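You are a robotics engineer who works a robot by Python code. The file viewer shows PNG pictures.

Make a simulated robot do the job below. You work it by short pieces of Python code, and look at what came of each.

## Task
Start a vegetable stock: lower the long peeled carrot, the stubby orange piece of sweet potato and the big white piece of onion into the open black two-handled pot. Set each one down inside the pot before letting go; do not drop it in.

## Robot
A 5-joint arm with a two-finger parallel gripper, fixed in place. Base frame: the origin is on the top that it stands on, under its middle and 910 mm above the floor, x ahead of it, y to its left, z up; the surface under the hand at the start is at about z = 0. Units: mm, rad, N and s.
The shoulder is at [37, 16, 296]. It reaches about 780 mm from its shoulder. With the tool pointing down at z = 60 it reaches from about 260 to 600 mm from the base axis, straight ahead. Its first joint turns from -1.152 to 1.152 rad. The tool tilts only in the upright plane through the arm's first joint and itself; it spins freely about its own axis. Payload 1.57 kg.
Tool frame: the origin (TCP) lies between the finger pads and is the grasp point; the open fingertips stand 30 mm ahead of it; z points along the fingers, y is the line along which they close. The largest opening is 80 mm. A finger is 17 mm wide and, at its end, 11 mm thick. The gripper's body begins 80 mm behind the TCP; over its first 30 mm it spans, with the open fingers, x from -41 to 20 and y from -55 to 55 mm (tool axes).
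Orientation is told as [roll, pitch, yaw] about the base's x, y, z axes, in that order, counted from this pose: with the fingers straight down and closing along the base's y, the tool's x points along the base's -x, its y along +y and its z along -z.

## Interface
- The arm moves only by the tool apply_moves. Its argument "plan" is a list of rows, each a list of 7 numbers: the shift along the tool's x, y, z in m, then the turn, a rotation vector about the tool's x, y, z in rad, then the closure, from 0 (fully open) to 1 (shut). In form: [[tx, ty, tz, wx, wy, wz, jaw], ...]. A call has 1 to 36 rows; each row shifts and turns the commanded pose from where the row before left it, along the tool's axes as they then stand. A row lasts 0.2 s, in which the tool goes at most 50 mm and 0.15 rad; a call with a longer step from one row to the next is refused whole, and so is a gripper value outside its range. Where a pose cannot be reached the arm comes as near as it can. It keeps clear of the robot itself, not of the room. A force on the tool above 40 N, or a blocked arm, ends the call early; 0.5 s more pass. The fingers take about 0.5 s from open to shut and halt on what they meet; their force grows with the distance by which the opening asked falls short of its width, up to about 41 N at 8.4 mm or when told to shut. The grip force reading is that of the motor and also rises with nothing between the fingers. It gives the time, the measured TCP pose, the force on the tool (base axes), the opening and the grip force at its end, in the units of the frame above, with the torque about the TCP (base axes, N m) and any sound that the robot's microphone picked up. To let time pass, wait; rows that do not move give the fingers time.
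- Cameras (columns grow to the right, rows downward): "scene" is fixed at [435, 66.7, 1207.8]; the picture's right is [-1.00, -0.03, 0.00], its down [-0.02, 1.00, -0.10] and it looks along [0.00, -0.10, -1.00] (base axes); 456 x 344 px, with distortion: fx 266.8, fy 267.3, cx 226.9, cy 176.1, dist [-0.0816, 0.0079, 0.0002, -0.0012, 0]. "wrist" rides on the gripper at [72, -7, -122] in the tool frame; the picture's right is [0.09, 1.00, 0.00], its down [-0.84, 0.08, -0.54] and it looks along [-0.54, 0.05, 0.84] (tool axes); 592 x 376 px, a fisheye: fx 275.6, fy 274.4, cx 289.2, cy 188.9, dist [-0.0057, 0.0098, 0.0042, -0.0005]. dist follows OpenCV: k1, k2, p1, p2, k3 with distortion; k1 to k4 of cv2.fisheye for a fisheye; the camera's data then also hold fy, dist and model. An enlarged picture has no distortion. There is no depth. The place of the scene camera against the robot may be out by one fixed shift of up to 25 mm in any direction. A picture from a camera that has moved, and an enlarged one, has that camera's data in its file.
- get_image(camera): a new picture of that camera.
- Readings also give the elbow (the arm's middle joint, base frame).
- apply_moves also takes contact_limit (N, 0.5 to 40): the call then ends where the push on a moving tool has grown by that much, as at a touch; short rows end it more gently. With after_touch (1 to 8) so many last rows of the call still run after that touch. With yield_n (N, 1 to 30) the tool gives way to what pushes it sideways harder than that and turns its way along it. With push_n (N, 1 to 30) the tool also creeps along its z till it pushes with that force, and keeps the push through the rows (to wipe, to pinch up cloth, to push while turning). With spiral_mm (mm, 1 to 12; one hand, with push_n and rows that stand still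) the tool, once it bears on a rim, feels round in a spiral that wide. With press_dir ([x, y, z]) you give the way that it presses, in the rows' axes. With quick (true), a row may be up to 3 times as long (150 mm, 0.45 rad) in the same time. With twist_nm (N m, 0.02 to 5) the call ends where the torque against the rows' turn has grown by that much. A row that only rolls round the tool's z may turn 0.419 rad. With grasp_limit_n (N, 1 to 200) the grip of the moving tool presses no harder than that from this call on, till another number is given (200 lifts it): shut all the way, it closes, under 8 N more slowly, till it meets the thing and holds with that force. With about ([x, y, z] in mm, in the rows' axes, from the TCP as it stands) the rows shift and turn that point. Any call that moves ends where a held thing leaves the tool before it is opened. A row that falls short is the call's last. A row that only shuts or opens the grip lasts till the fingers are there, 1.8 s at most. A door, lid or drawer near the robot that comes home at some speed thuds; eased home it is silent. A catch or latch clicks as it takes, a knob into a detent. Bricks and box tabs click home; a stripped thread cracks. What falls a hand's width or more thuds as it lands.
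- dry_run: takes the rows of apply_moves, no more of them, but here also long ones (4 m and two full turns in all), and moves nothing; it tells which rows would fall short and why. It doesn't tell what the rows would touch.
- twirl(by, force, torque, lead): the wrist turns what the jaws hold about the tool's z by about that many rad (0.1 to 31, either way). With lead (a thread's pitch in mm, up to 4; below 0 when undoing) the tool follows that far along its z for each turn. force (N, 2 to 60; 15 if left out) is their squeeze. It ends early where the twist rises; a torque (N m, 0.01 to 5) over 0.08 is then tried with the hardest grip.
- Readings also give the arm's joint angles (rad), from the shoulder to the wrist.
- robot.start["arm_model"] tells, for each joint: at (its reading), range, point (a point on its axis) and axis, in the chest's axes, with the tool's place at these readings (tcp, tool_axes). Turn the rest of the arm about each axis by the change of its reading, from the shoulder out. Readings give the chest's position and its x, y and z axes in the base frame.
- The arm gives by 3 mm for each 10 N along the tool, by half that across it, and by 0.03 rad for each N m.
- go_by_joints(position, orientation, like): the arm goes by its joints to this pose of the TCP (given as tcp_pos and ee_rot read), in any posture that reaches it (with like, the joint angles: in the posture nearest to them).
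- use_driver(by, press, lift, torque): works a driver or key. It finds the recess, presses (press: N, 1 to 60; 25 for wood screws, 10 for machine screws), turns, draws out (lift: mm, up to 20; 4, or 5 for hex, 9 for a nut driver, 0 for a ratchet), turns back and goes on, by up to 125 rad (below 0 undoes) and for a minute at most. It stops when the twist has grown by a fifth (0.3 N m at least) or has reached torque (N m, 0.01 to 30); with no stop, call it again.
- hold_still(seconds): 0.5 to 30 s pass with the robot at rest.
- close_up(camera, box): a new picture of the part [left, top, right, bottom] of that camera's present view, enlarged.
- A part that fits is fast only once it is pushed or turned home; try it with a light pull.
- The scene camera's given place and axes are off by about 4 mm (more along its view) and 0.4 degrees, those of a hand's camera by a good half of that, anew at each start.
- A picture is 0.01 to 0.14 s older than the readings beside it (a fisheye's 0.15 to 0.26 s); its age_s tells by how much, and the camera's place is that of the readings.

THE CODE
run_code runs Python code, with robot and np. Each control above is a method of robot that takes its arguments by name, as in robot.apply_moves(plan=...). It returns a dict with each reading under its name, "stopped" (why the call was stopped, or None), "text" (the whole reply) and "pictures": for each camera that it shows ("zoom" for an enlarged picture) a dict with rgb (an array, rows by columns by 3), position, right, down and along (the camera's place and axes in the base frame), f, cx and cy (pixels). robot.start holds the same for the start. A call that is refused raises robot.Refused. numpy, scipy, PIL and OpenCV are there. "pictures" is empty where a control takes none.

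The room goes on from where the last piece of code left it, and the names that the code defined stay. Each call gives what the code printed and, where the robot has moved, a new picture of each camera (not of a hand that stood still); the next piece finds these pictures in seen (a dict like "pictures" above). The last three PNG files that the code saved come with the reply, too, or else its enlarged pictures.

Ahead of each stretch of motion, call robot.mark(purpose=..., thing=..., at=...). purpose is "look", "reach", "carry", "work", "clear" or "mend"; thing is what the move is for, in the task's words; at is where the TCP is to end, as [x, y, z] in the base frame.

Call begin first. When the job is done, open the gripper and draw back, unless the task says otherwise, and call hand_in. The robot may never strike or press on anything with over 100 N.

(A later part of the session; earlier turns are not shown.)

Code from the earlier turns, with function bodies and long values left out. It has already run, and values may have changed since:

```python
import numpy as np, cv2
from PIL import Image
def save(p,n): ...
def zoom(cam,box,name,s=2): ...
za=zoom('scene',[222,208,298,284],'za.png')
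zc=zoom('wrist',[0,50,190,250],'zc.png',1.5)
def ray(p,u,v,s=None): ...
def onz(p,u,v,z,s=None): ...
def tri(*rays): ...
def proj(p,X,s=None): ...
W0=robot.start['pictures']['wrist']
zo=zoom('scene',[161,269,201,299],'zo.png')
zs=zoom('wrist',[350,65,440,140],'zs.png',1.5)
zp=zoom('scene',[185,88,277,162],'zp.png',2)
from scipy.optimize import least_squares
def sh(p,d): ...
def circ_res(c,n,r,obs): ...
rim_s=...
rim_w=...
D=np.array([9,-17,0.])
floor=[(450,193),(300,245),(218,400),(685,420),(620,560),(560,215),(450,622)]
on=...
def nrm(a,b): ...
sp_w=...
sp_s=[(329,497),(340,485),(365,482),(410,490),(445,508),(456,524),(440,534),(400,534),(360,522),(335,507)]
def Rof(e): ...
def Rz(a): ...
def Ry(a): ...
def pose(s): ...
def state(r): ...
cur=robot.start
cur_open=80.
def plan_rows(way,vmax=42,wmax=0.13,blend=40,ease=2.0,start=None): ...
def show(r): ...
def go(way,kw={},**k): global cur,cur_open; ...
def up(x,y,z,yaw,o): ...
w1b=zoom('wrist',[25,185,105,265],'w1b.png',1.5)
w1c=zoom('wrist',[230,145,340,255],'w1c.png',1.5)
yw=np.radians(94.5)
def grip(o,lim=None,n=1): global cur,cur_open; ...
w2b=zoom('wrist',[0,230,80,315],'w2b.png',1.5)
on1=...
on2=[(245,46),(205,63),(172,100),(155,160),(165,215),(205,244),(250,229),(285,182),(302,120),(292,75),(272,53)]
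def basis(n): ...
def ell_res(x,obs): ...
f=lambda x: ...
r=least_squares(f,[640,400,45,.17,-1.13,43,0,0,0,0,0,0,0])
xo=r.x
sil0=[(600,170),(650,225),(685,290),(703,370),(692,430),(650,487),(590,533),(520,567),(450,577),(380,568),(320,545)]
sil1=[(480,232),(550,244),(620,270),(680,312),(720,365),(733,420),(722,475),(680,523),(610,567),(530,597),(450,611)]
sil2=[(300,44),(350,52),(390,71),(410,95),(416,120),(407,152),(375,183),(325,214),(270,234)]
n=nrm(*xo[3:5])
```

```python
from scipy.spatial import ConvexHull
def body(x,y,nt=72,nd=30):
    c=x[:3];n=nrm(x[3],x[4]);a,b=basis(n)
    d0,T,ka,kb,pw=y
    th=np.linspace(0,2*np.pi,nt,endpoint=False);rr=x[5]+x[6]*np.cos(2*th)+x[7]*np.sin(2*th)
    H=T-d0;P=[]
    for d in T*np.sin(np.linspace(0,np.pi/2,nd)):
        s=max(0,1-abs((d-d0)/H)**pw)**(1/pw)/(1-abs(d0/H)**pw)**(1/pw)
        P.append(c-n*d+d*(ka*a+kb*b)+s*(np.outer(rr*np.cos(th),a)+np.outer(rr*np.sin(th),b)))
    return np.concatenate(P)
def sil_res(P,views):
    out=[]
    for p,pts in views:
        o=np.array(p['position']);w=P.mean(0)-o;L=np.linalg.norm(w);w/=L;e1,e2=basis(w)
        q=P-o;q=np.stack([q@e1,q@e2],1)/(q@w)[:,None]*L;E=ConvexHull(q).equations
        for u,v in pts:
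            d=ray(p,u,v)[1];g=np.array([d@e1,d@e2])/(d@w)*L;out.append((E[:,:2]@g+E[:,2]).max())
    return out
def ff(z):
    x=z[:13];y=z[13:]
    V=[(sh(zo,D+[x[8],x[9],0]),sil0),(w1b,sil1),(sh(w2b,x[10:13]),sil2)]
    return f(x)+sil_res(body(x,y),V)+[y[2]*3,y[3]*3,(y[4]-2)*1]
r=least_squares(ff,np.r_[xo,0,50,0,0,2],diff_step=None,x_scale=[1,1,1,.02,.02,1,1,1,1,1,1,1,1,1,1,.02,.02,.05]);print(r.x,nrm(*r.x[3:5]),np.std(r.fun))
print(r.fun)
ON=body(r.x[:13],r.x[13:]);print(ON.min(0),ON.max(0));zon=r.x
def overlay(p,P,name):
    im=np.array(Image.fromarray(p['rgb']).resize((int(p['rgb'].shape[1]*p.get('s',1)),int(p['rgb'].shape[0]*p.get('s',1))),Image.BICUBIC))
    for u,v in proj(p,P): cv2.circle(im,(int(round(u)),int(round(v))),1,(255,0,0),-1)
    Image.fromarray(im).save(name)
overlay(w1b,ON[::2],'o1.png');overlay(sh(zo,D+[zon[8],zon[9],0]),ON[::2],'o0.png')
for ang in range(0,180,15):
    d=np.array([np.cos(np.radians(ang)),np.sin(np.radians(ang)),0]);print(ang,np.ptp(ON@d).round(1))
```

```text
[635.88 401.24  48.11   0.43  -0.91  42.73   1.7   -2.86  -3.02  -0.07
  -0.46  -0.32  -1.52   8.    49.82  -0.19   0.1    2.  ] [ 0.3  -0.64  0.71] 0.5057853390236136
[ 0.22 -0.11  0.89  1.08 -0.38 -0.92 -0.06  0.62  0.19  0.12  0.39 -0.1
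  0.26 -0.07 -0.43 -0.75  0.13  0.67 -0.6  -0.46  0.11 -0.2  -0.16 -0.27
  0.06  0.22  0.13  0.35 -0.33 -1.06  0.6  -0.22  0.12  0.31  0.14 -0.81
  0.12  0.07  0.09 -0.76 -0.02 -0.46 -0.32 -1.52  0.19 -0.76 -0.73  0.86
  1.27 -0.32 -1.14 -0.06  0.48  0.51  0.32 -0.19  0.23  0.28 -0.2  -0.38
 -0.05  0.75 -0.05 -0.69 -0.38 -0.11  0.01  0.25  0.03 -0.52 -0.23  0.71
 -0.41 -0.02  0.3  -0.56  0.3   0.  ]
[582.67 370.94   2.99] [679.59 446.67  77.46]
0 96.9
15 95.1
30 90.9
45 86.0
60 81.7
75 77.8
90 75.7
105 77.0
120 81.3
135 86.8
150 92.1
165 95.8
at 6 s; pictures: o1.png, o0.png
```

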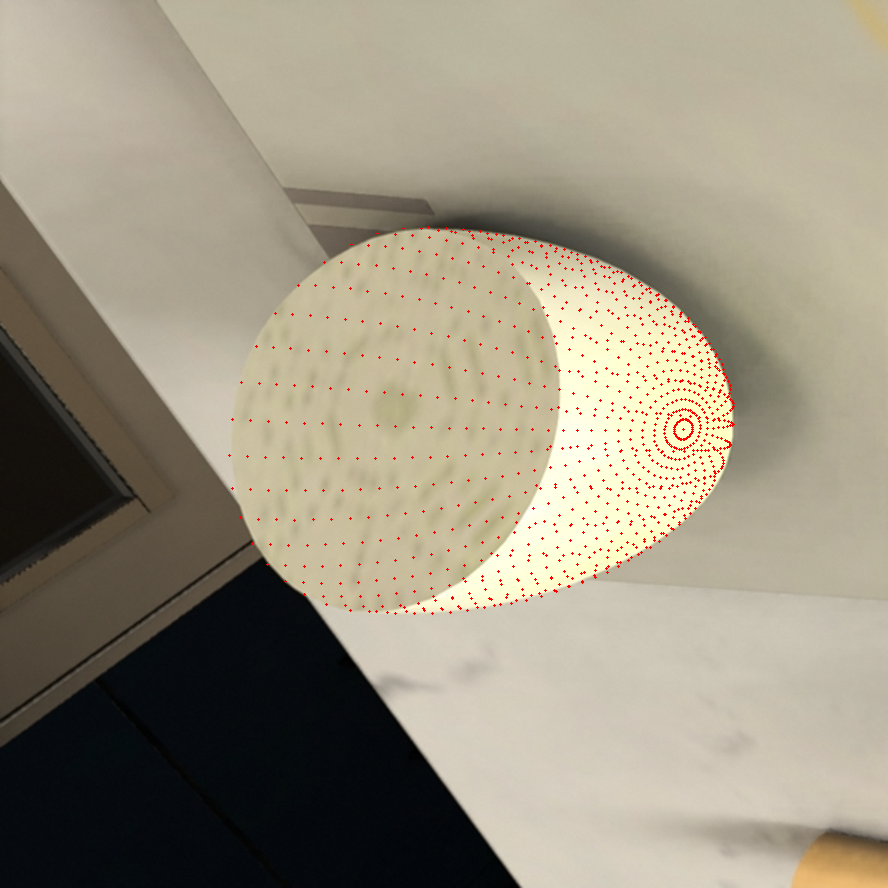

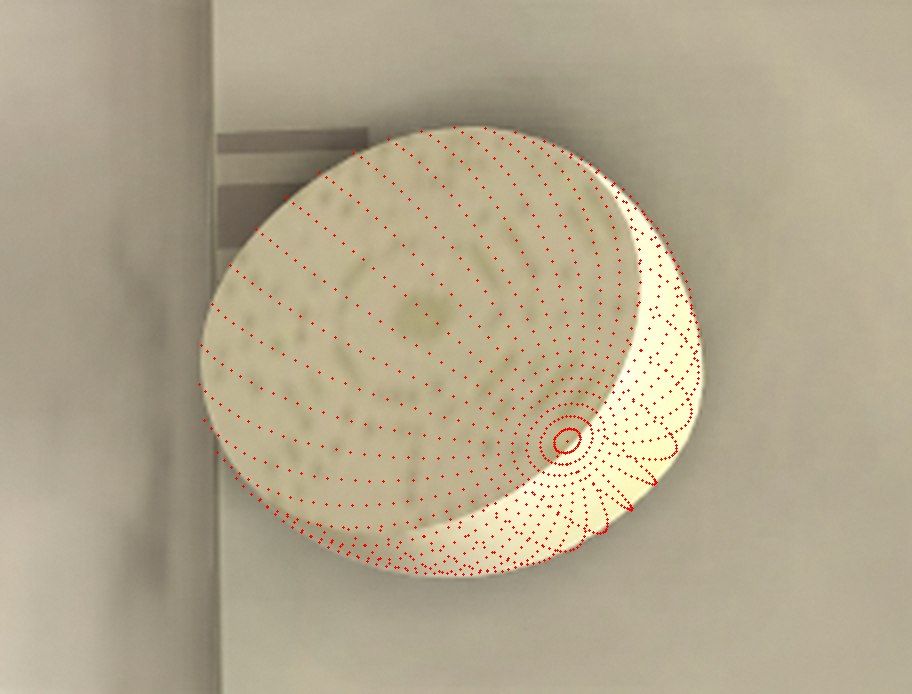

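```python
C=np.array([434,-271.]);u_=C/np.linalg.norm(C);t_=np.array([-u_[1],u_[0]])
q=C-60*u_+8*t_
s=state(cur)
way=[[s[0],s[1],195,0,s[4],0],[q[0],q[1],195,0,np.pi/2,0]]
rows,S=plan_rows(way,blend=105);print(S.round(1));print(robot.dry_run(plan=rows)['text'])
robot.mark(purpose='carry',thing='long peeled carrot',at=[float(q[0]),float(q[1]),42])
r=go(way,blend=105)
```

```text
[[ 330.1  225.1   43.4   -0.     1.1    0. ]
 [ 330.1  225.1   53.6   -0.     1.1    0. ]
 [ 330.1  225.1   84.3   -0.     1.1    0. ]
 [ 330.5  221.6  125.    -0.     1.1    0. ]
 [ 332.6  205.   162.    -0.     1.1    0. ]
 [ 336.7  172.7  186.1   -0.     1.1    0. ]
 [ 341.6  133.1  194.6   -0.     1.2    0. ]
 [ 346.7   92.5  195.     0.     1.2    0. ]
 [ 351.8   51.9  195.     0.     1.2    0. ]
 [ 356.9   11.3  195.     0.     1.3    0. ]
 [ 361.9  -29.3  195.     0.     1.3    0. ]
 [ 367.   -70.   195.     0.     1.4    0. ]
 [ 372.1 -110.6  195.     0.     1.4    0. ]
 [ 377.2 -151.2  195.     0.     1.5    0. ]
 [ 382.3 -191.8  195.     0.     1.5    0. ]
 [ 386.1 -222.3  195.     0.     1.6    0. ]
 [ 387.3 -232.4  195.     0.     1.6    0. ]]
every row is in reach
16 rows
clock: 10.0
tcp_pos: [385.0, -231.6, 192.0]
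ee_rot: [0.002, 0.0, 1.033]
ft_force: [-0.2, 0.6, -0.8]
moment: [0.03, 0.02, 0.03]
width: 27.5
grasp_force: 15.3
joint angles: [0.545, 0.428, 0.0, 1.604, 0.0, 1.11, -1.578]
elbow: [143.3, -87.3, 520.4]
joints allow a turn about the tool's z of: [4.538, -1.396]
chest position: [0.0, -0.1, 296.9]
chest axes: [[1.0, 0.0, 0.0], [0.0, 1.0, 0.0], [0.0, 0.0, 1.0]]
at 10 s; pictures: scene, wrist
```

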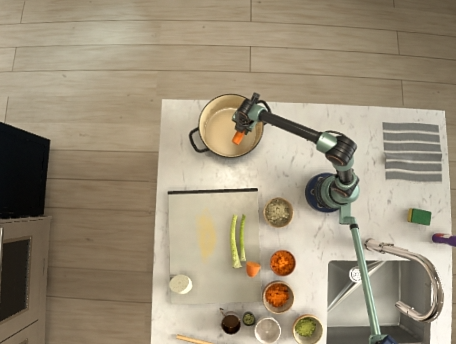

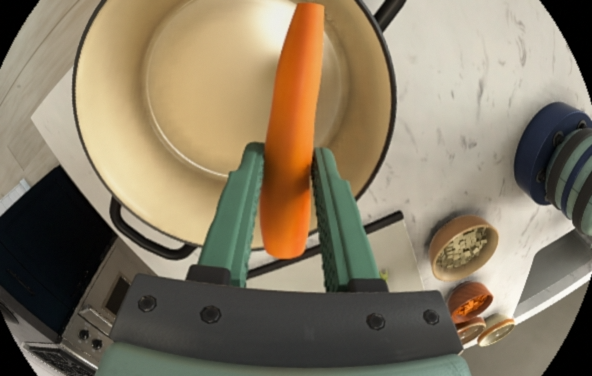

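```python
W3=seen['wrist']
rim3=[(100,0),(80,40),(72,95),(80,150),(110,197),(160,233),(200,247),(362,193),(385,158),(397,100),(390,50),(362,0)]
f3=lambda x:circ_res(x[:3],np.array([0,0,1.]),x[3],[(sh(zp,D+x[4:7]),rim_s),(zc,rim_w),(W3,rim3)])+list(x[4:7]/5)
r=least_squares(f3,[430,-260,120,135,0,0,0]);print(r.x,r.fun)
fl3=[(147,85),(152,120),(170,148),(200,167),(225,175),(150,50),(168,20),(338,90),(333,120)]
f4=lambda x:circ_res(x[:3],np.array([0,0,1.]),x[3],[(sh(zp,D+r.x[4:7]),floor),(W3,fl3)])
r2=least_squares(f4,[430,-260,10,110]);print(r2.x,r2.fun)
th=np.linspace(0,2*np.pi,120)
ring=lambda x:np.stack([x[0]+x[3]*np.cos(th),x[1]+x[3]*np.sin(th),x[2]+0*th],1)
overlay(dict(W3,s=2),np.r_[ring(r.x),ring(r2.x)],'o3.png')
```

```text
[ 431.84 -266.34  121.69  136.02   -3.78   -0.91   -9.59] [-0.01  0.46 -1.33 -0.6   1.76  1.47  0.52 -1.   -1.33  0.86  1.06  1.16
 -0.56  1.7   1.87  0.27  0.47 -2.13 -0.84 -0.55 -3.78 -2.7  -0.2  -1.95
 -0.39 -1.06 -1.21  4.44  4.37  1.13 -0.07 -1.64  0.02 -0.03  0.42 -0.6
 -0.76 -0.18 -1.92]
[ 431.41 -268.31   22.1   109.87] [-2.7  -0.2   3.71  3.88  1.2   0.02 -3.97 -3.18  1.16  2.44 -0.67 -0.81
  0.23  0.16 -1.87  0.61]
at 10 s; pictures: o3.png
```

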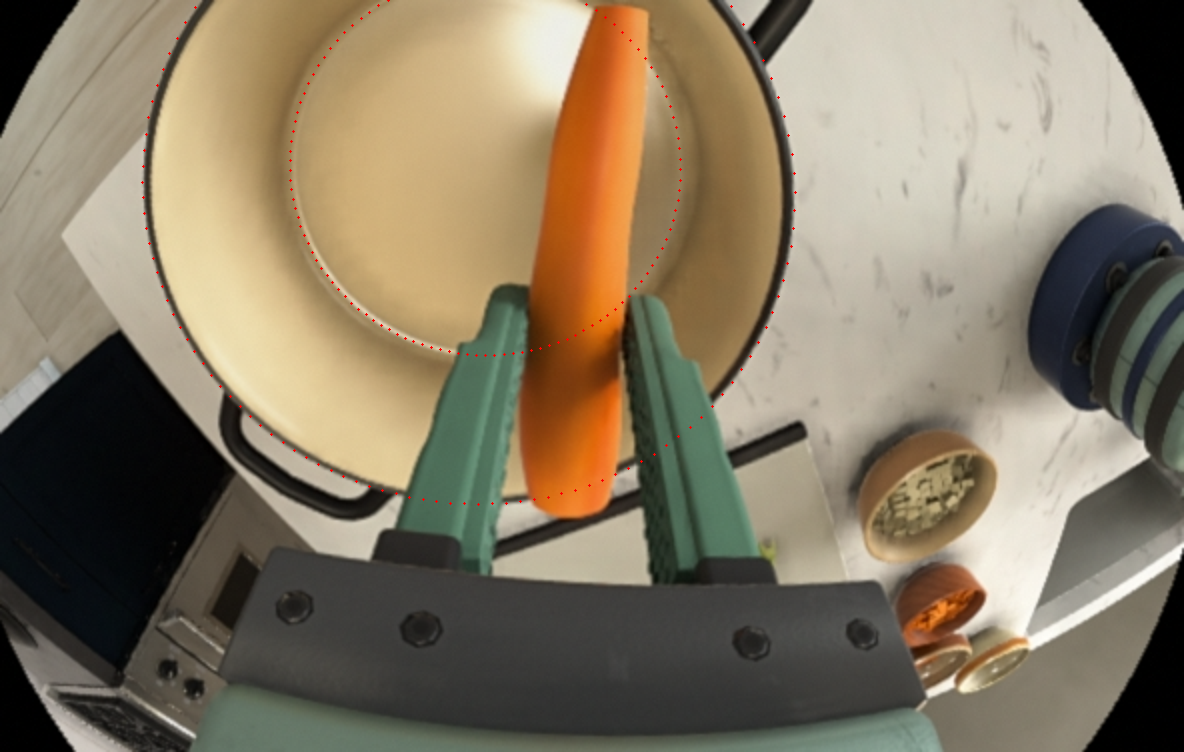

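```python
C=np.array([432,-267.]);u_=C/np.linalg.norm(C);t_=np.array([-u_[1],u_[0]])
q=C-58*u_+7*t_
robot.mark(purpose='carry',thing='long peeled carrot',at=[float(q[0]),float(q[1]),42])
r=go([[q[0],q[1],62,0,np.pi/2,0]],vmax=32)
if r['stopped'] is None and np.linalg.norm(r['ft_force'])<3:
    r=go([[q[0],q[1],33,0,np.pi/2,0]],vmax=3,ease=0.5,kw={'contact_limit':2.5})
```

```text
7 rows
clock: 11.8
tcp_pos: [388.4, -230.1, 63.1]
ee_rot: [0.0, 0.001, 1.025]
ft_force: [-0.3, 0.7, -1.6]
moment: [-0.02, -0.01, 0.0]
width: 27.5
grasp_force: 15.5
joint angles: [0.538, 0.693, 0.0, 1.674, 0.0, 0.775, -1.562]
elbow: [191.8, -111.9, 479.7]
joints allow a turn about the tool's z of: [4.538, -1.396]
chest position: [0.0, -0.1, 296.9]
chest axes: [[1.0, 0.0, 0.0], [0.0, 1.0, 0.0], [0.0, 0.0, 1.0]]
11 rows
clock: 14.6
tcp_pos: [385.5, -232.0, 39.4]
ee_rot: [0.0, 0.0, 1.031]
ft_force: [-0.2, 0.4, 0.2]
moment: [0.01, 0.01, -0.03]
width: 27.5
grasp_force: 15.9
joint angles: [0.543, 0.757, 0.0, 1.67, 0.0, 0.714, -1.576]
elbow: [201.0, -122.0, 466.3]
joints allow a turn about the tool's z of: [4.538, -1.396]
chest position: [0.0, -0.1, 296.9]
chest axes: [[1.0, 0.0, 0.0], [0.0, 1.0, 0.0], [0.0, 0.0, 1.0]]
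stopped in row 11: the force on the tool changed by as much as was asked; the commanded pose now lies on the row's line, as far along as the tool got
at 15 s; pictures: scene, wrist
```

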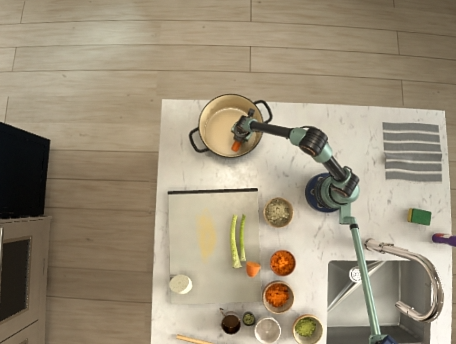

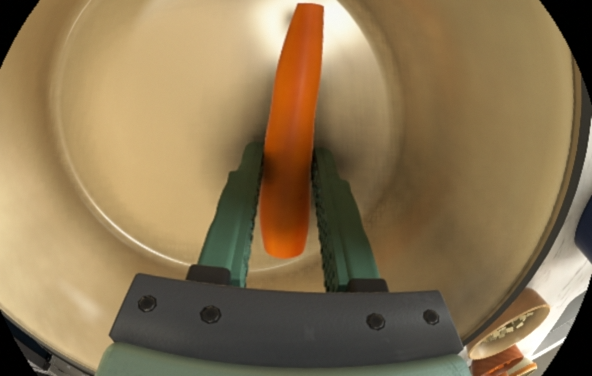

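```python
sp1=[(400,322),(315,333),(255,380),(232,440),(245,510),(287,567),(400,638),(520,660),(630,648),(688,590),(690,525),(650,450),(560,375),(470,338)]
ss0=[(590,342),(640,388),(680,432),(702,475),(710,515),(700,550),(670,583),(620,617),(590,632),(520,637),(460,637)]
ss1=[(222,480),(214,570),(217,650),(240,715),(290,765),(345,793),(405,802),(460,792),(540,748),(620,685)]
ss2=[(327,540),(331,585),(350,613),(385,624),(405,612),(430,580),(450,548)]
def fs(z):
    x=z[:13];y=z[13:]
    A,B,Cc=sh(za,D+[x[8],x[9],0]),w1c,sh(zs,x[10:13])
    return ell_res(x,[(A,sp_s),(B,sp1),(Cc,sp_w)])+list(x[8:10]/4)+list(x[10:13])+sil_res(body(x,y),[(A,ss2),(B,ss1),(Cc,ss0)])+[y[2]*3,y[3]*3,(y[4]-2)*1,y[0]/10]
r=least_squares(fs,[323,318,32,-1,-5,30,0,0,0,0,0,0,0,0,55,0,0,2],x_scale=[1,1,1,.1,.1,1,1,1,1,1,1,1,1,1,1,.02,.02,.05]);print(r.x,nrm(*r.x[3:5]),np.std(r.fun))
SP=body(r.x[:13],r.x[13:]);zsp=r.x;print(SP.min(0),SP.max(0))
def com(P):
    h=ConvexHull(P);o=P.mean(0);T=P[h.simplices]-o;v=np.abs(np.linalg.det(T))/6;return o+(T.sum(1)/4*v[:,None]).sum(0)/v.sum(),v.sum()/1000
print(com(SP),com(ON))
overlay(w1c,SP[::2],'o1.png')
for ang in range(-40,41,10):
    d=np.array([np.cos(np.radians(ang)),np.sin(np.radians(ang)),0]);w=SP@d;print(ang,np.ptp(w).round(1),SP[w.argmin()],SP[w.argmax()])
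im=np.full((700,700,3),255,np.uint8)
for X in SP: cv2.circle(im,(int(350-(X[0]-325)*6),int(350+(X[1]-335)*6)),1,(255,120,0),-1)
for X in [onz(zs,415,682,22),onz(zs,362,865,22),onz(zs,320,587,22),onz(zs,283,706,22)]:
    print(X);cv2.circle(im,(int(350-(X[0]-325)*6),int(350+(X[1]-335)*6)),4,(0,150,0),-1)
Image.fromarray(im).save('top.png')
```

```text
[320.34 312.49  43.06  -0.65  -4.58  27.9    2.17  -0.74  -3.89  -2.55
  -0.28   0.59   0.3   -3.27  57.18   0.04   0.05   1.93] [-0.14 -0.97  0.21] 0.5529923847522668
[290.57 305.41  16.62] [351.21 368.45  68.26]
(array([323.98, 332.88,  39.59]), np.float64(88.90952411237615)) (array([626.2 , 413.32,  35.8 ]), np.float64(213.25645318670186))
-40 63.2 [308.37 356.32  39.54] [349.62 307.22  37.94]
-30 61.3 [302.21 347.51  39.8 ] [350.01 307.72  40.49]
-20 60.1 [294.88 331.89  42.96] [350.01 307.72  40.49]
-10 60.1 [290.66 317.26  45.63] [350.01 307.72  40.49]
0 60.6 [290.57 316.72  43.06] [351.21 323.36  40.53]
10 62.3 [290.57 316.72  43.06] [349.7  340.32  37.75]
20 64.5 [290.76 316.13  40.51] [346.94 350.47  37.85]
30 66.5 [290.76 316.13  40.51] [344.22 356.59  36.57]
40 67.6 [291.24 315.52  38.02] [340.74 361.77  36.43]
[366.9  327.52  22.  ]
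[409.91 329.38  22.  ]
[348.63 300.74  22.  ]
[374.83 300.47  22.  ]
at 15 s; pictures: o1.png, top.png
```

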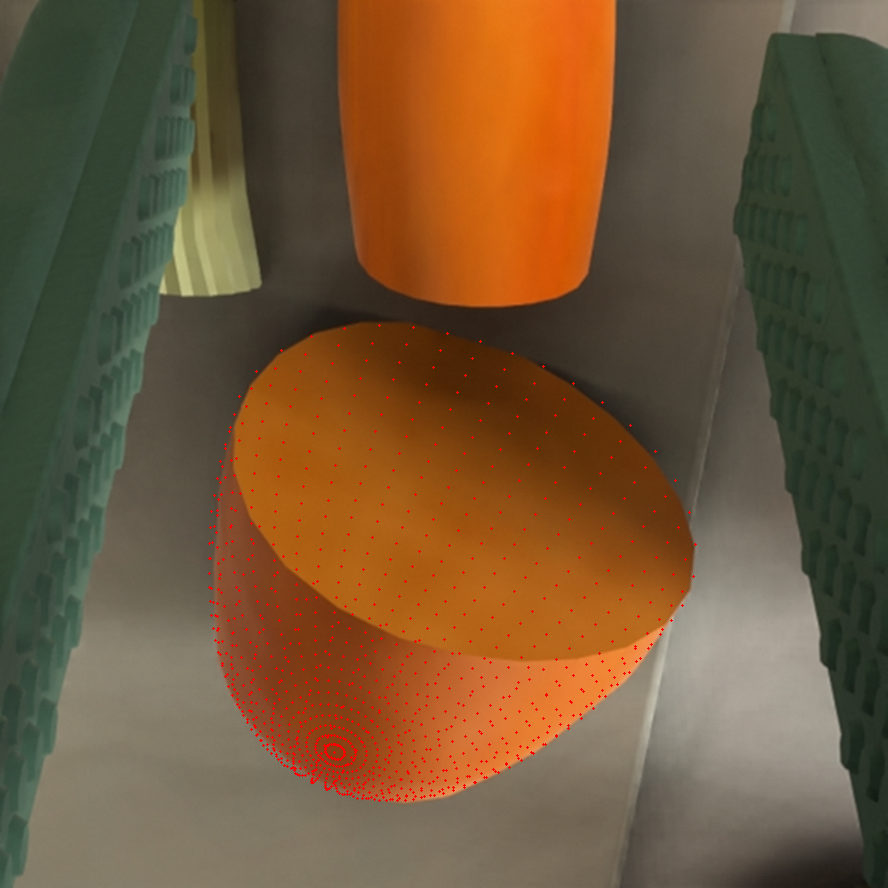

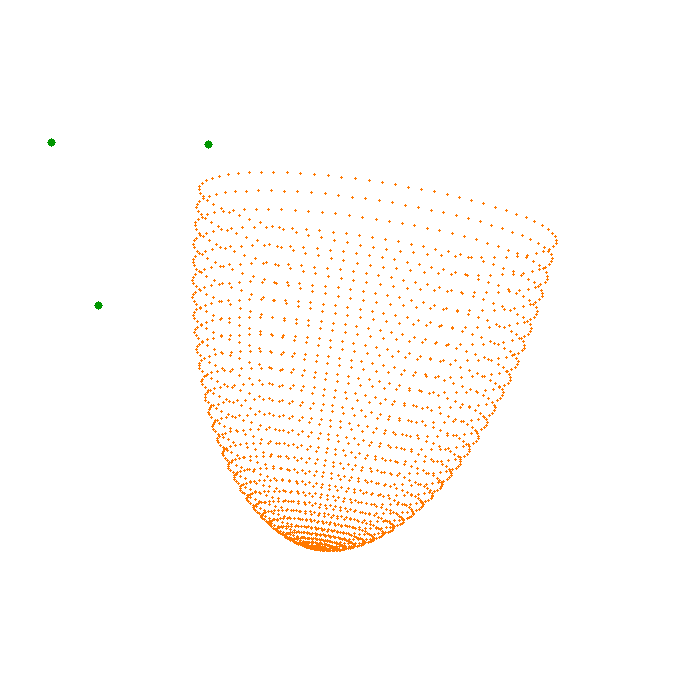

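```python
s=state(cur)
robot.mark(purpose='clear',thing='long peeled carrot',at=[float(s[0]),float(s[1]),185])
r=grip(44)
way=[[s[0],s[1],190,0,s[4],44],up(335,215,190,np.radians(80),70),up(321,325,150,np.radians(80),70)]
rows,S=plan_rows(way,blend=[55,80]);print(S.round(1))
robot.mark(purpose='reach',thing='stubby orange piece of sweet potato',at=[321,325,52])
r=go(way,blend=[55,80])
```

```text
clock: 15.1
tcp_pos: [385.5, -232.0, 39.3]
ee_rot: [0.0, 0.0, 1.031]
ft_force: [-1.4, 0.1, -1.0]
mean force: [0.21, 0.09, -0.08]
moment: [0.01, 0.0, 0.0]
width: 43.8
grasp_force: 0.1
joint angles: [0.543, 0.757, 0.0, 1.67, 0.0, 0.714, -1.576]
elbow: [201.0, -122.0, 466.3]
joints allow a turn about the tool's z of: [4.538, -1.396]
chest position: [0.0, -0.1, 296.9]
chest axes: [[1.0, 0.0, 0.0], [0.0, 1.0, 0.0], [0.0, 0.0, 1.0]]
[[ 385.5 -232.    39.3   -0.     1.6   44. ]
 [ 385.5 -232.    49.5    0.     1.6   44. ]
 [ 385.5 -232.    80.2    0.     1.6   44. ]
 [ 385.5 -232.   121.2    0.     1.6   44. ]
 [ 385.  -227.7  161.6    0.     1.6   44.3]
 [ 381.7 -198.2  187.5    0.     1.5   46. ]
 [ 377.1 -157.7  190.     0.     1.4   48.3]
 [ 372.5 -117.   190.     0.     1.4   50.7]
 [ 367.9  -76.3  190.     0.     1.3   53.1]
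 [ 363.3  -35.6  190.     0.     1.2   55.4]
 [ 358.7    5.   190.     0.     1.2   57.8]
 [ 354.1   45.7  190.     0.     1.1   60.2]
 [ 349.5   86.4  190.     0.     1.    62.5]
 [ 344.9  127.1  190.     0.     1.    64.9]
 [ 340.3  167.8  188.9    0.     0.9   67.1]
 [ 335.5  208.2  184.2    0.     0.8   68.7]
 [ 330.7  247.9  175.8    0.     0.8   69.6]
 [ 325.9  286.8  163.9    0.     0.7   70. ]
 [ 322.2  315.4  153.5    0.     0.6   70. ]
 [ 321.   325.   150.     0.     0.6   70. ]]
19 rows
clock: 19.3
tcp_pos: [318.4, 325.8, 147.3]
ee_rot: [-0.003, -0.005, 1.402]
ft_force: [-0.1, 0.0, -0.1]
moment: [-0.01, 0.0, -0.01]
width: 68.4
grasp_force: 0.1
joint angles: [-0.796, 0.515, 0.0, 1.635, 0.0, 0.986, -0.607]
elbow: [133.7, 135.5, 508.5]
joints allow a turn about the tool's z of: [3.491, -2.269]
chest position: [0.0, -0.1, 296.9]
chest axes: [[1.0, 0.0, 0.0], [0.0, 1.0, 0.0], [0.0, 0.0, 1.0]]
at 19 s; pictures: scene, wrist
```

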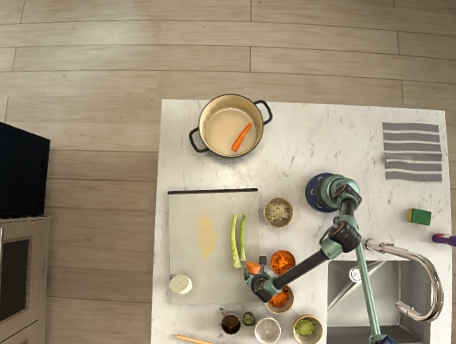

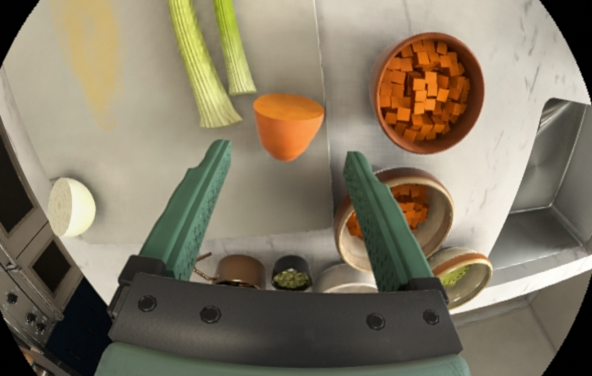

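```python
W4=seen['wrist']
w4a=zoom('wrist',[195,50,345,200],'w4a.png',1.5)
w4b=zoom('wrist',[32,168,112,248],'w4b.png',1.5)
overlay(w4a,SP[::2],'o4.png')
```

```text
at 19 s; pictures: w4a.png, w4b.png, o4.png
```

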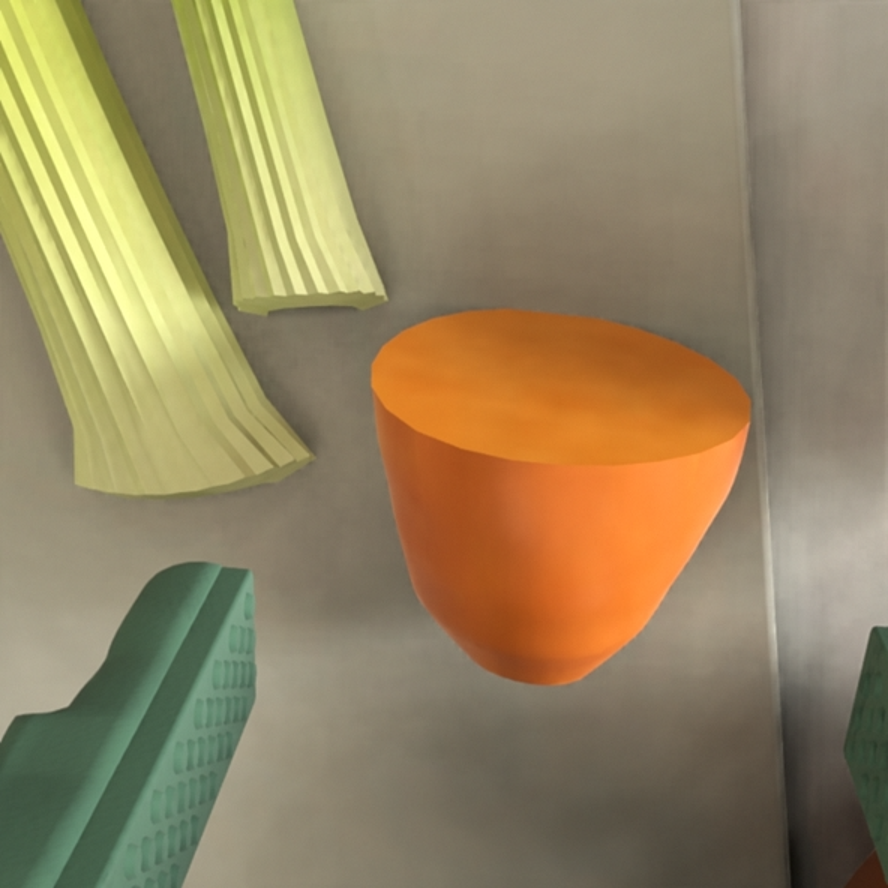

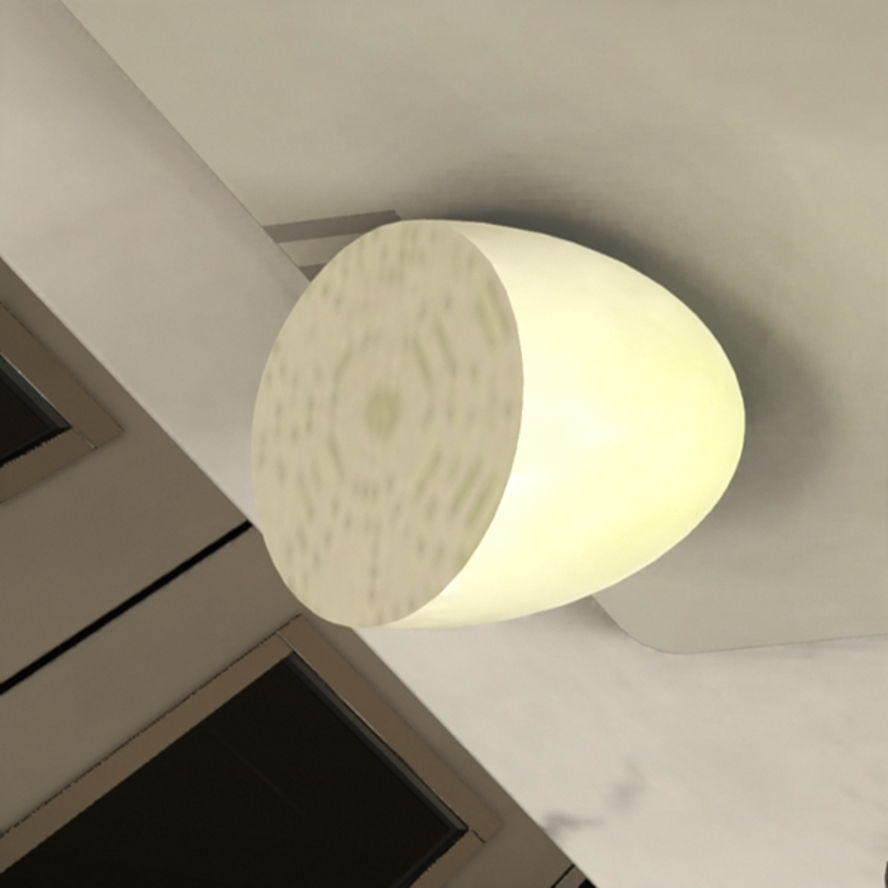

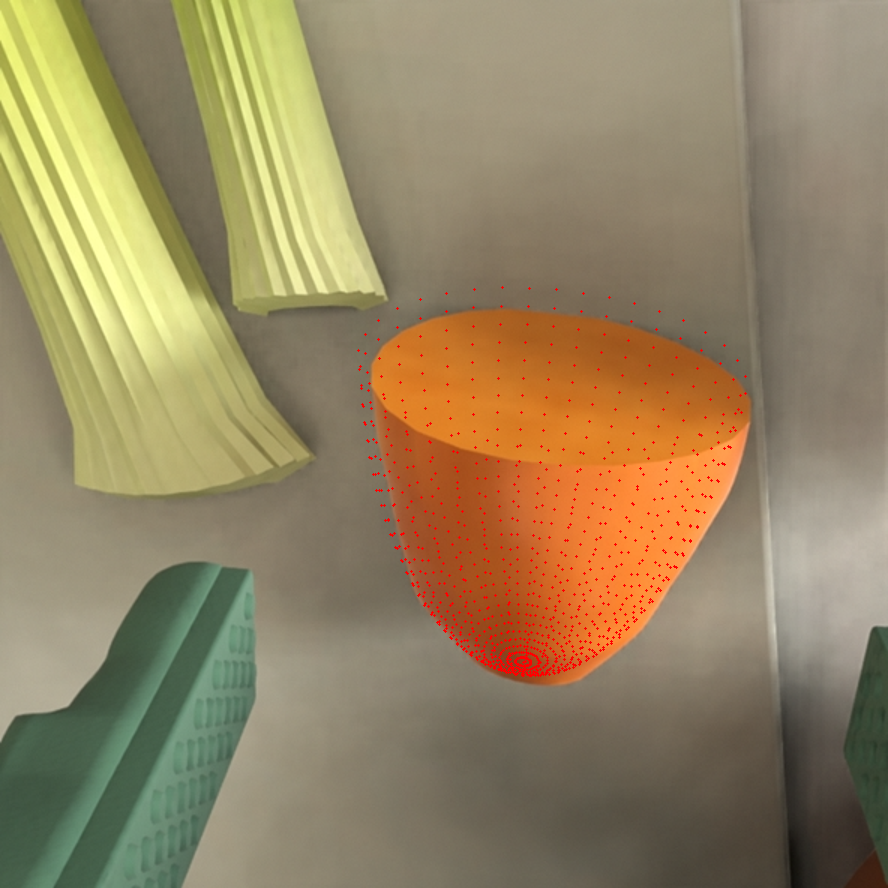

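```python
sp4=[(500,309),(430,319),(385,347),(371,378),(390,415),(450,447),(540,463),(640,464),(720,445),(750,415),(742,383),(700,353),(620,324),(560,313)]
ss4=[(380,445),(395,515),(415,590),(445,632),(485,670),(540,685),(582,680),(640,634),(685,565),(730,490)]
def fs(z):
    x=z[:13];y=z[13:]
    A,B,Cc=sh(za,D+[x[8],x[9],0]),w1c,sh(zs,x[10:13])
    return ell_res(x,[(A,sp_s),(B,sp1),(Cc,sp_w),(w4a,sp4)])+list(x[8:10]/4)+list(x[10:13])+sil_res(body(x,y),[(A,ss2),(B,ss1),(Cc,ss0),(w4a,ss4)])+[y[2]*3,y[3]*3,(y[4]-2)*1,y[0]/10]
r=least_squares(fs,zsp,x_scale=[1,1,1,.1,.1,1,1,1,1,1,1,1,1,1,1,.02,.02,.05]);print(r.x,nrm(*r.x[3:5]),np.std(r.fun))
SP=body(r.x[:13],r.x[13:]);zsp=r.x;print(SP.min(0),SP.max(0),com(SP))
for ang in range(-25,6,5):
    d=np.array([np.cos(np.radians(ang)),np.sin(np.radians(ang)),0]);w=SP@d;print(ang,np.ptp(w).round(1),SP[w.argmin()],SP[w.argmax()])
print('celery',tri(ray(w4a,387,298),ray(w1c,261,287),ray(zs,320,587)),tri(ray(w4a,314,458),ray(zs,415,682)))
print('mark',tri(ray(w4b,265,228),ray(w1b,285,188)),tri(ray(w4b,394,210),ray(w1b,427,199)))
```

```text
[319.81 317.67  35.78  -0.76  -5.44  29.02   1.67  -0.88  -3.77   1.
  -2.13   2.23   0.67  -5.28  56.42   0.04   0.05   1.95] [-0.14 -0.97  0.18] 0.6949672015789722
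[289.42 310.99   8.36] [351.12 373.2   62.76] (array([323.43, 337.87,  33.18]), np.float64(93.92078438581902))
-25 61.4 [297.32 345.    35.12] [350.14 312.95  33.13]
-20 61.1 [293.86 336.89  36.37] [350.14 312.95  33.13]
-15 61.1 [290.2  325.35  38.02] [350.14 312.95  33.13]
-10 61.4 [289.47 322.39  38.42] [350.14 312.95  33.13]
-5 61.4 [289.42 321.91  35.78] [350.81 319.46  35.01]
0 61.7 [289.42 321.91  35.78] [351.12 328.44  33.88]
5 62.3 [289.42 321.91  35.78] [350.67 337.12  32.79]
celery (array([349.6 , 305.99,  13.32]), [np.float64(1.5956320043016778), np.float64(0.5564528028271313), np.float64(2.0793155628983584)]) (array([368.5 , 334.04,  10.5 ]), [np.float64(2.1483609600085742), np.float64(2.14836096000865)])
mark (array([686.94, 379.6 ,   5.99]), [np.float64(0.28659246555522044), np.float64(0.28659246555521556)]) (array([655.63, 377.09,   6.59]), [np.float64(0.279498622333809), np.float64(0.2794986223338044)])
at 19 s; pictures: none, as the robot has not moved
```

```python
yw=np.radians(80)
robot.mark(purpose='reach',thing='stubby orange piece of sweet potato',at=[321,329,52])
r=go([up(320.5,328.5,105,yw,74),up(320.5,328.5,51,yw,74)],vmax=22,blend=10)
if r['stopped'] is None and np.linalg.norm(r['ft_force'])<3:
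    r=grip(0,16)
```

```text
7 rows
clock: 21.0
tcp_pos: [321.0, 327.6, 52.3]
ee_rot: [0.001, -0.001, 1.394]
ft_force: [0.1, 0.1, 0.3]
moment: [0.02, -0.05, 0.01]
width: 74.6
grasp_force: 0.1
joint angles: [-0.794, 0.742, 0.0, 1.634, 0.0, 0.766, -0.6]
elbow: [165.8, 164.2, 469.6]
joints allow a turn about the tool's z of: [3.491, -2.269]
chest position: [0.0, -0.1, 296.9]
chest axes: [[1.0, 0.0, 0.0], [0.0, 1.0, 0.0], [0.0, 0.0, 1.0]]
clock: 22.6
tcp_pos: [321.0, 327.6, 52.2]
ee_rot: [0.001, -0.001, 1.394]
ft_force: [-0.2, 0.1, 0.5]
mean force: [0.03, -0.04, -0.04]
moment: [0.04, 0.04, 0.01]
width: 56.8
grasp_force: 14.8
joint angles: [-0.796, 0.742, 0.0, 1.634, 0.0, 0.766, -0.6]
elbow: [165.8, 164.2, 469.6]
joints allow a turn about the tool's z of: [3.491, -2.269]
chest position: [0.0, -0.1, 296.9]
chest axes: [[1.0, 0.0, 0.0], [0.0, 1.0, 0.0], [0.0, 0.0, 1.0]]
at 23 s; pictures: scene, wrist
```

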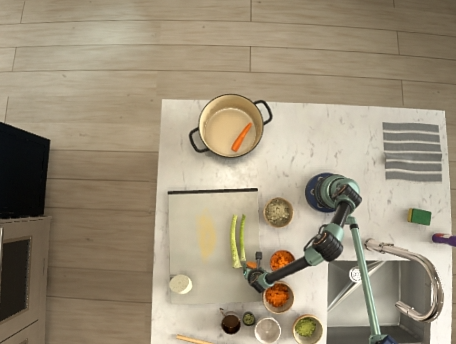

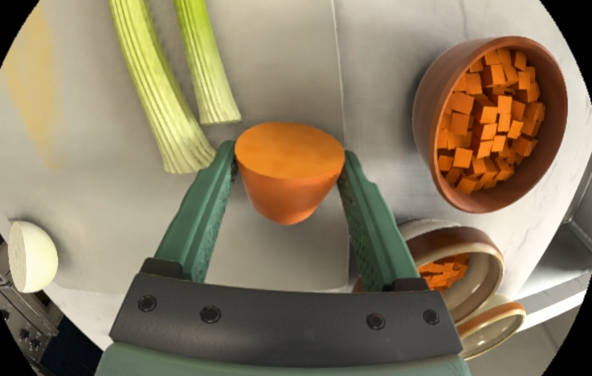

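```python
W5=seen['wrist'];sp_grasp=cur
on4=[(425,220),(375,229),(315,275),(270,350),(251,440),(258,520),(290,592),(345,626),(400,618),(455,575),(500,505),(522,410),(517,325),(490,258),(460,230)]
sil4=[(490,224),(560,236),(630,263),(690,307),(730,365),(745,420),(733,470),(695,523),(630,576),(550,610),(470,627)]
def ff(z):
    x=z[:13];y=z[13:18]
    A,B,Cc,E=sh(zo,D+[x[8],x[9],-5]),sh(w1b,z[21:24]),sh(w2b,x[10:13]),sh(w4b,z[18:21])
    P=body(x,y)
    return ell_res(x,[(A,on),(B,on1),(Cc,on2),(E,on4)])+list((x[8:10]-[-3.5,0])/3)+list(x[10:13]/1.5)+list(z[18:24]/1.5)+sil_res(P,[(A,sil0),(B,sil1),(Cc,sil2),(E,sil4)])+[y[2]*3,y[3]*3,(y[4]-2)*1,(P[:,2].min()-6)/2]
r=least_squares(ff,np.r_[zon[:18],np.zeros(6)],x_scale=[1,1,1,.02,.02,1,1,1,1,1,1,1,1,1,1,.02,.02,.05]+[1]*6);print(r.x,nrm(*r.x[3:5]),np.std(r.fun))
zon=r.x;ON=body(zon[:13],zon[13:18]);print(ON.min(0),ON.max(0),com(ON),ON[ON[:,2].argmin()],ON[-1])
overlay(sh(w4b,zon[18:21]),ON[::2],'o4.png')
zp2=zoom('scene',[185,88,277,162],'zp2.png',2)
w5a=zoom('wrist',[210,100,370,260],'w5a.png',1.2)
```

```text
[634.86 400.81  49.48   0.4   -0.89  42.26   1.55  -2.51  -3.02   1.37
  -0.57  -0.22  -0.54   8.28  48.68  -0.22   0.11   1.97   0.75  -0.14
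   0.13  -0.3    0.02   0.95] [ 0.29 -0.64  0.71] 0.47176364562853107
[581.83 370.53   5.31] [677.96 445.46  78.22] (array([625.02, 412.43,  37.46]), np.float64(204.55993479502726)) [630.44 404.79   5.31] [609.44 430.84  18.41]
at 23 s; pictures: o4.png, zp2.png, w5a.png
```

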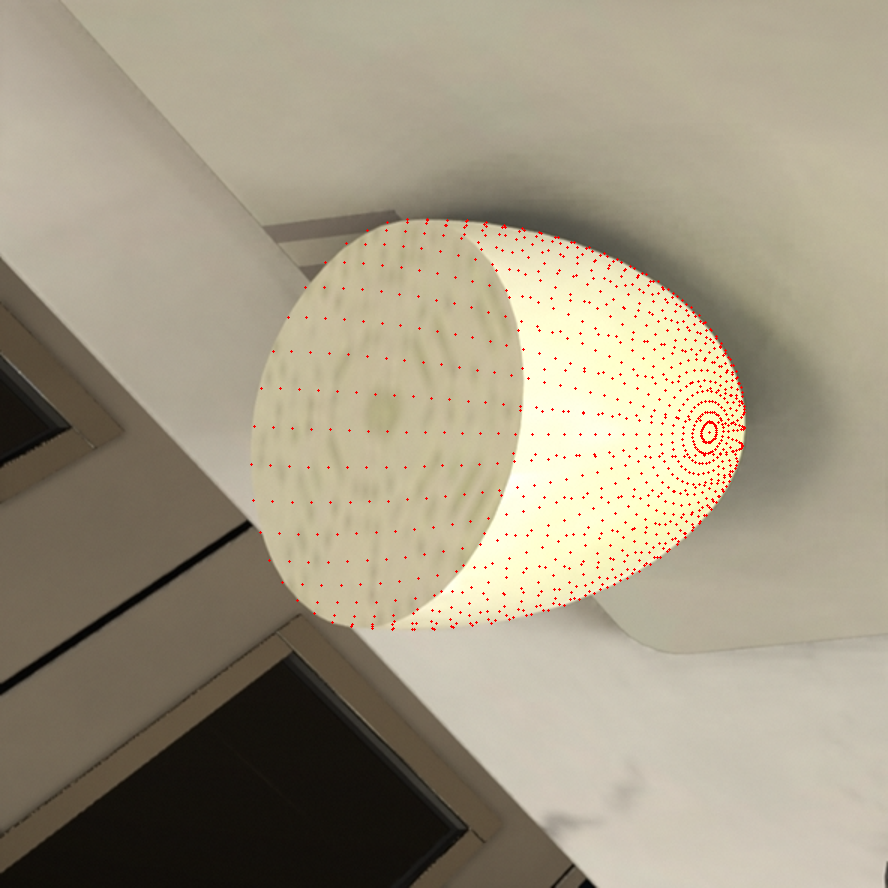

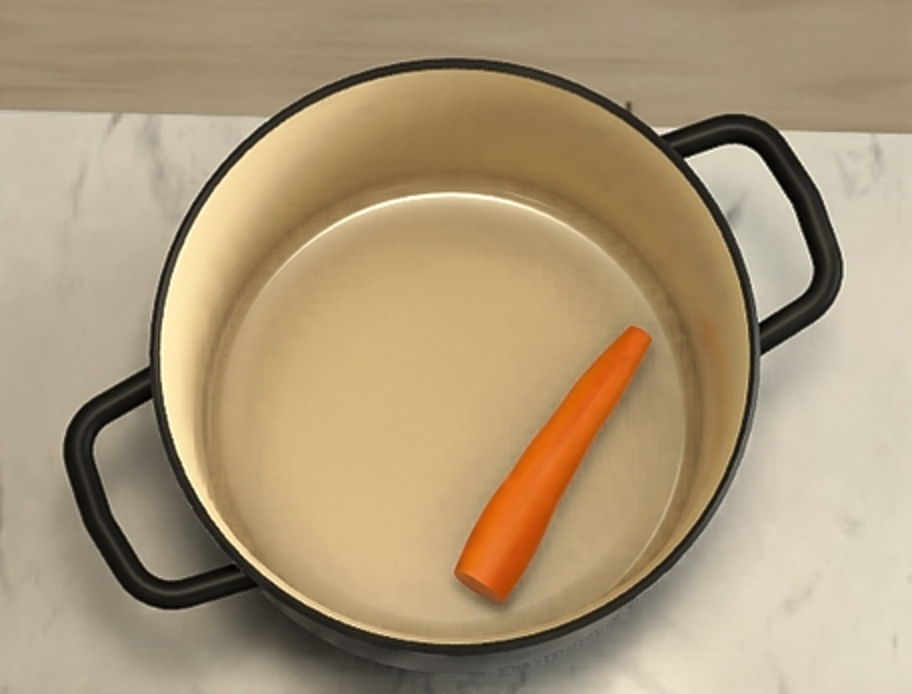

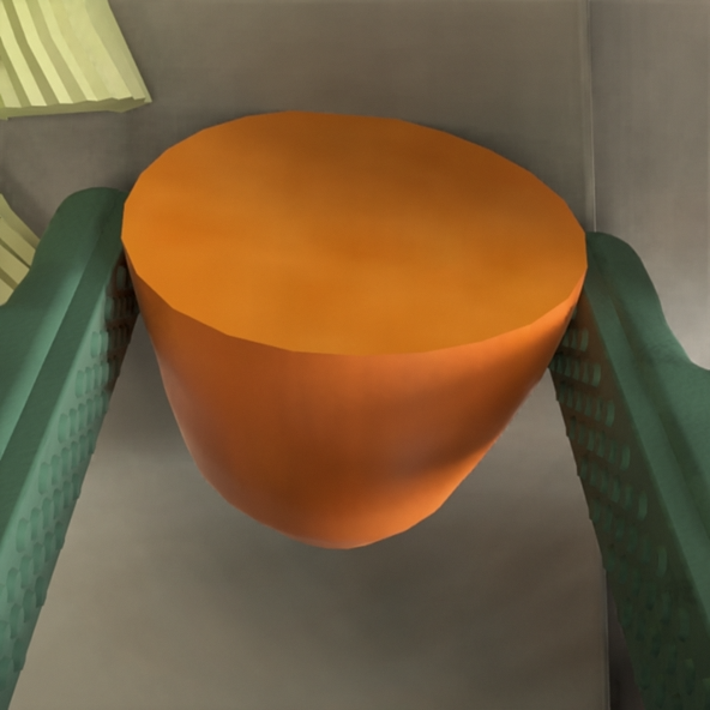

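```python
q=C+4*u_-75*t_;yw=np.radians(52)
s=state(cur)
way=[[s[0],s[1],205,0,s[4],0],up(q[0],q[1],205,yw,0),up(q[0],q[1],60,yw,0)]
rows,S=plan_rows(way,blend=[110,60],vmax=38,ease=3);print(S.round(1));print(robot.dry_run(plan=rows)['text'])
robot.mark(purpose='carry',thing='stubby orange piece of sweet potato',at=[float(q[0]),float(q[1]),48])
r=go(way,blend=[110,60],vmax=38,ease=3)
if r['stopped'] is None and np.linalg.norm(r['ft_force'])<3.5 and r['width']>50:
    r=go([up(q[0],q[1],41,yw,0)],vmax=3,ease=0.5,kw={'contact_limit':2.5})
```

```text
[[ 321.   327.6   52.2    0.     0.6    0. ]
 [ 321.   327.6   58.4    0.     0.6    0. ]
 [ 321.   327.6   77.2    0.     0.6    0. ]
 [ 321.1  327.2  108.3    0.     0.6    0. ]
 [ 321.8  320.1  145.     0.     0.6    0. ]
 [ 324.   301.   176.7    0.     0.6    0. ]
 [ 327.5  269.9  196.7    0.     0.7    0. ]
 [ 331.7  233.6  204.4    0.     0.7    0. ]
 [ 335.9  196.4  205.     0.     0.8    0. ]
 [ 340.1  159.3  205.     0.     0.9    0. ]
 [ 344.3  122.1  205.     0.     0.9    0. ]
 [ 348.6   84.9  205.     0.     1.     0. ]
 [ 352.8   47.7  205.     0.     1.     0. ]
 [ 357.    10.5  205.     0.     1.1    0. ]
 [ 361.2  -26.7  205.     0.     1.1    0. ]
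 [ 365.4  -63.9  205.     0.     1.2    0. ]
 [ 369.7 -101.1  205.     0.     1.3    0. ]
 [ 373.9 -138.3  205.     0.     1.3    0. ]
 [ 378.1 -175.5  205.     0.     1.4    0. ]
 [ 382.3 -212.7  205.     0.     1.4    0. ]
 [ 386.6 -249.9  205.     0.     1.5    0. ]
 [ 390.8 -287.1  204.1    0.     1.5    0. ]
 [ 394.5 -319.8  188.     0.     1.6    0. ]
 [ 395.9 -332.6  153.6    0.     1.6    0. ]
 [ 396.  -332.9  116.2    0.     1.6    0. ]
 [ 396.  -332.9   85.     0.     1.6    0. ]
 [ 396.  -332.9   66.2    0.     1.6    0. ]
 [ 396.  -332.9   60.     0.     1.6    0. ]]
every row is in reach
27 rows
clock: 28.4
tcp_pos: [395.5, -331.5, 64.0]
ee_rot: [-0.004, -0.001, 0.907]
ft_force: [0.1, 0.4, -0.4]
moment: [0.0, 0.03, -0.02]
width: 56.8
grasp_force: 14.2
joint angles: [0.7, 0.902, 0.0, 1.297, 0.0, 0.939, -1.607]
elbow: [196.0, -162.6, 437.9]
joints allow a turn about the tool's z of: [4.538, -1.396]
chest position: [0.0, -0.1, 296.9]
chest axes: [[1.0, 0.0, 0.0], [0.0, 1.0, 0.0], [0.0, 0.0, 1.0]]
9 rows
clock: 30.5
tcp_pos: [395.4, -333.8, 47.7]
ee_rot: [-0.004, -0.001, 0.907]
ft_force: [-0.9, -0.1, -0.1]
moment: [-0.03, 0.02, -0.03]
width: 56.9
grasp_force: 14.3
joint angles: [0.702, 0.939, 0.0, 1.288, 0.0, 0.911, -1.607]
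elbow: [199.0, -171.9, 428.2]
joints allow a turn about the tool's z of: [4.538, -1.396]
chest position: [0.0, -0.1, 296.9]
chest axes: [[1.0, 0.0, 0.0], [0.0, 1.0, 0.0], [0.0, 0.0, 1.0]]
stopped in row 8: the force on the tool changed by as much as was asked; the commanded pose now lies on the row's line, as far along as the tool got
at 30 s; pictures: scene, wrist
```

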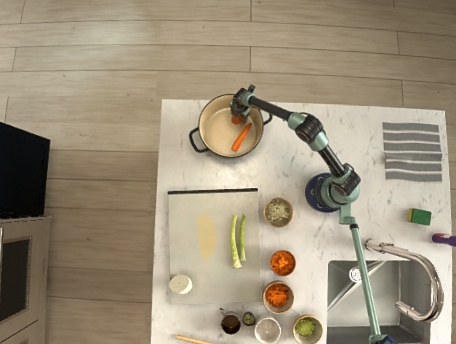

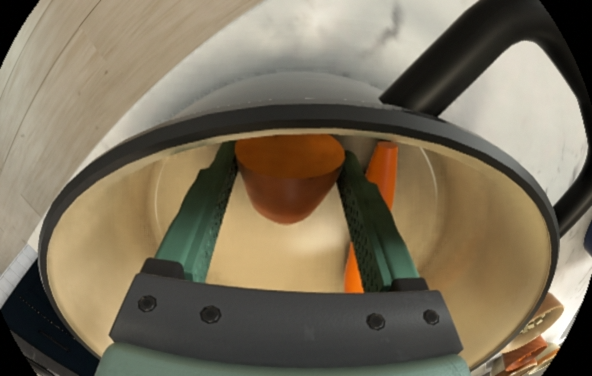

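```python
zg=zoom('scene',[212,72,282,132],'zg.png',2)
Image.fromarray(W0['rgb']).crop((70,110,500,376)).resize((1290,798),Image.BICUBIC).save('w0big.png')
p0,Rs=np.array(robot.start['tcp_pos']),Rof(robot.start['ee_rot'])
def toolpt(u,v,axis,val):
    o,d=ray(W0,u,v);o=Rs.T@(o-p0);d=Rs.T@d;return o+d*(val-o[axis])/d[axis]
im=np.array(Image.fromarray(W0['rgb']).resize((592*3,376*3),Image.BICUBIC))
for sy in (-1,1):
    for x,y in ((8.5,40),(-8.5,40),(8.5,51)):
        for z in range(-80,31,10):
            u,v=proj(W0,p0+Rs@[x,sy*y,z],3)[0];cv2.circle(im,(int(u),int(v)),2,(255,0,0),-1)
Image.fromarray(im).crop((210,330,1500,1128)).save('w0o.png')
```

```text
at 30 s; pictures: zg.png, w0big.png, w0o.png
```

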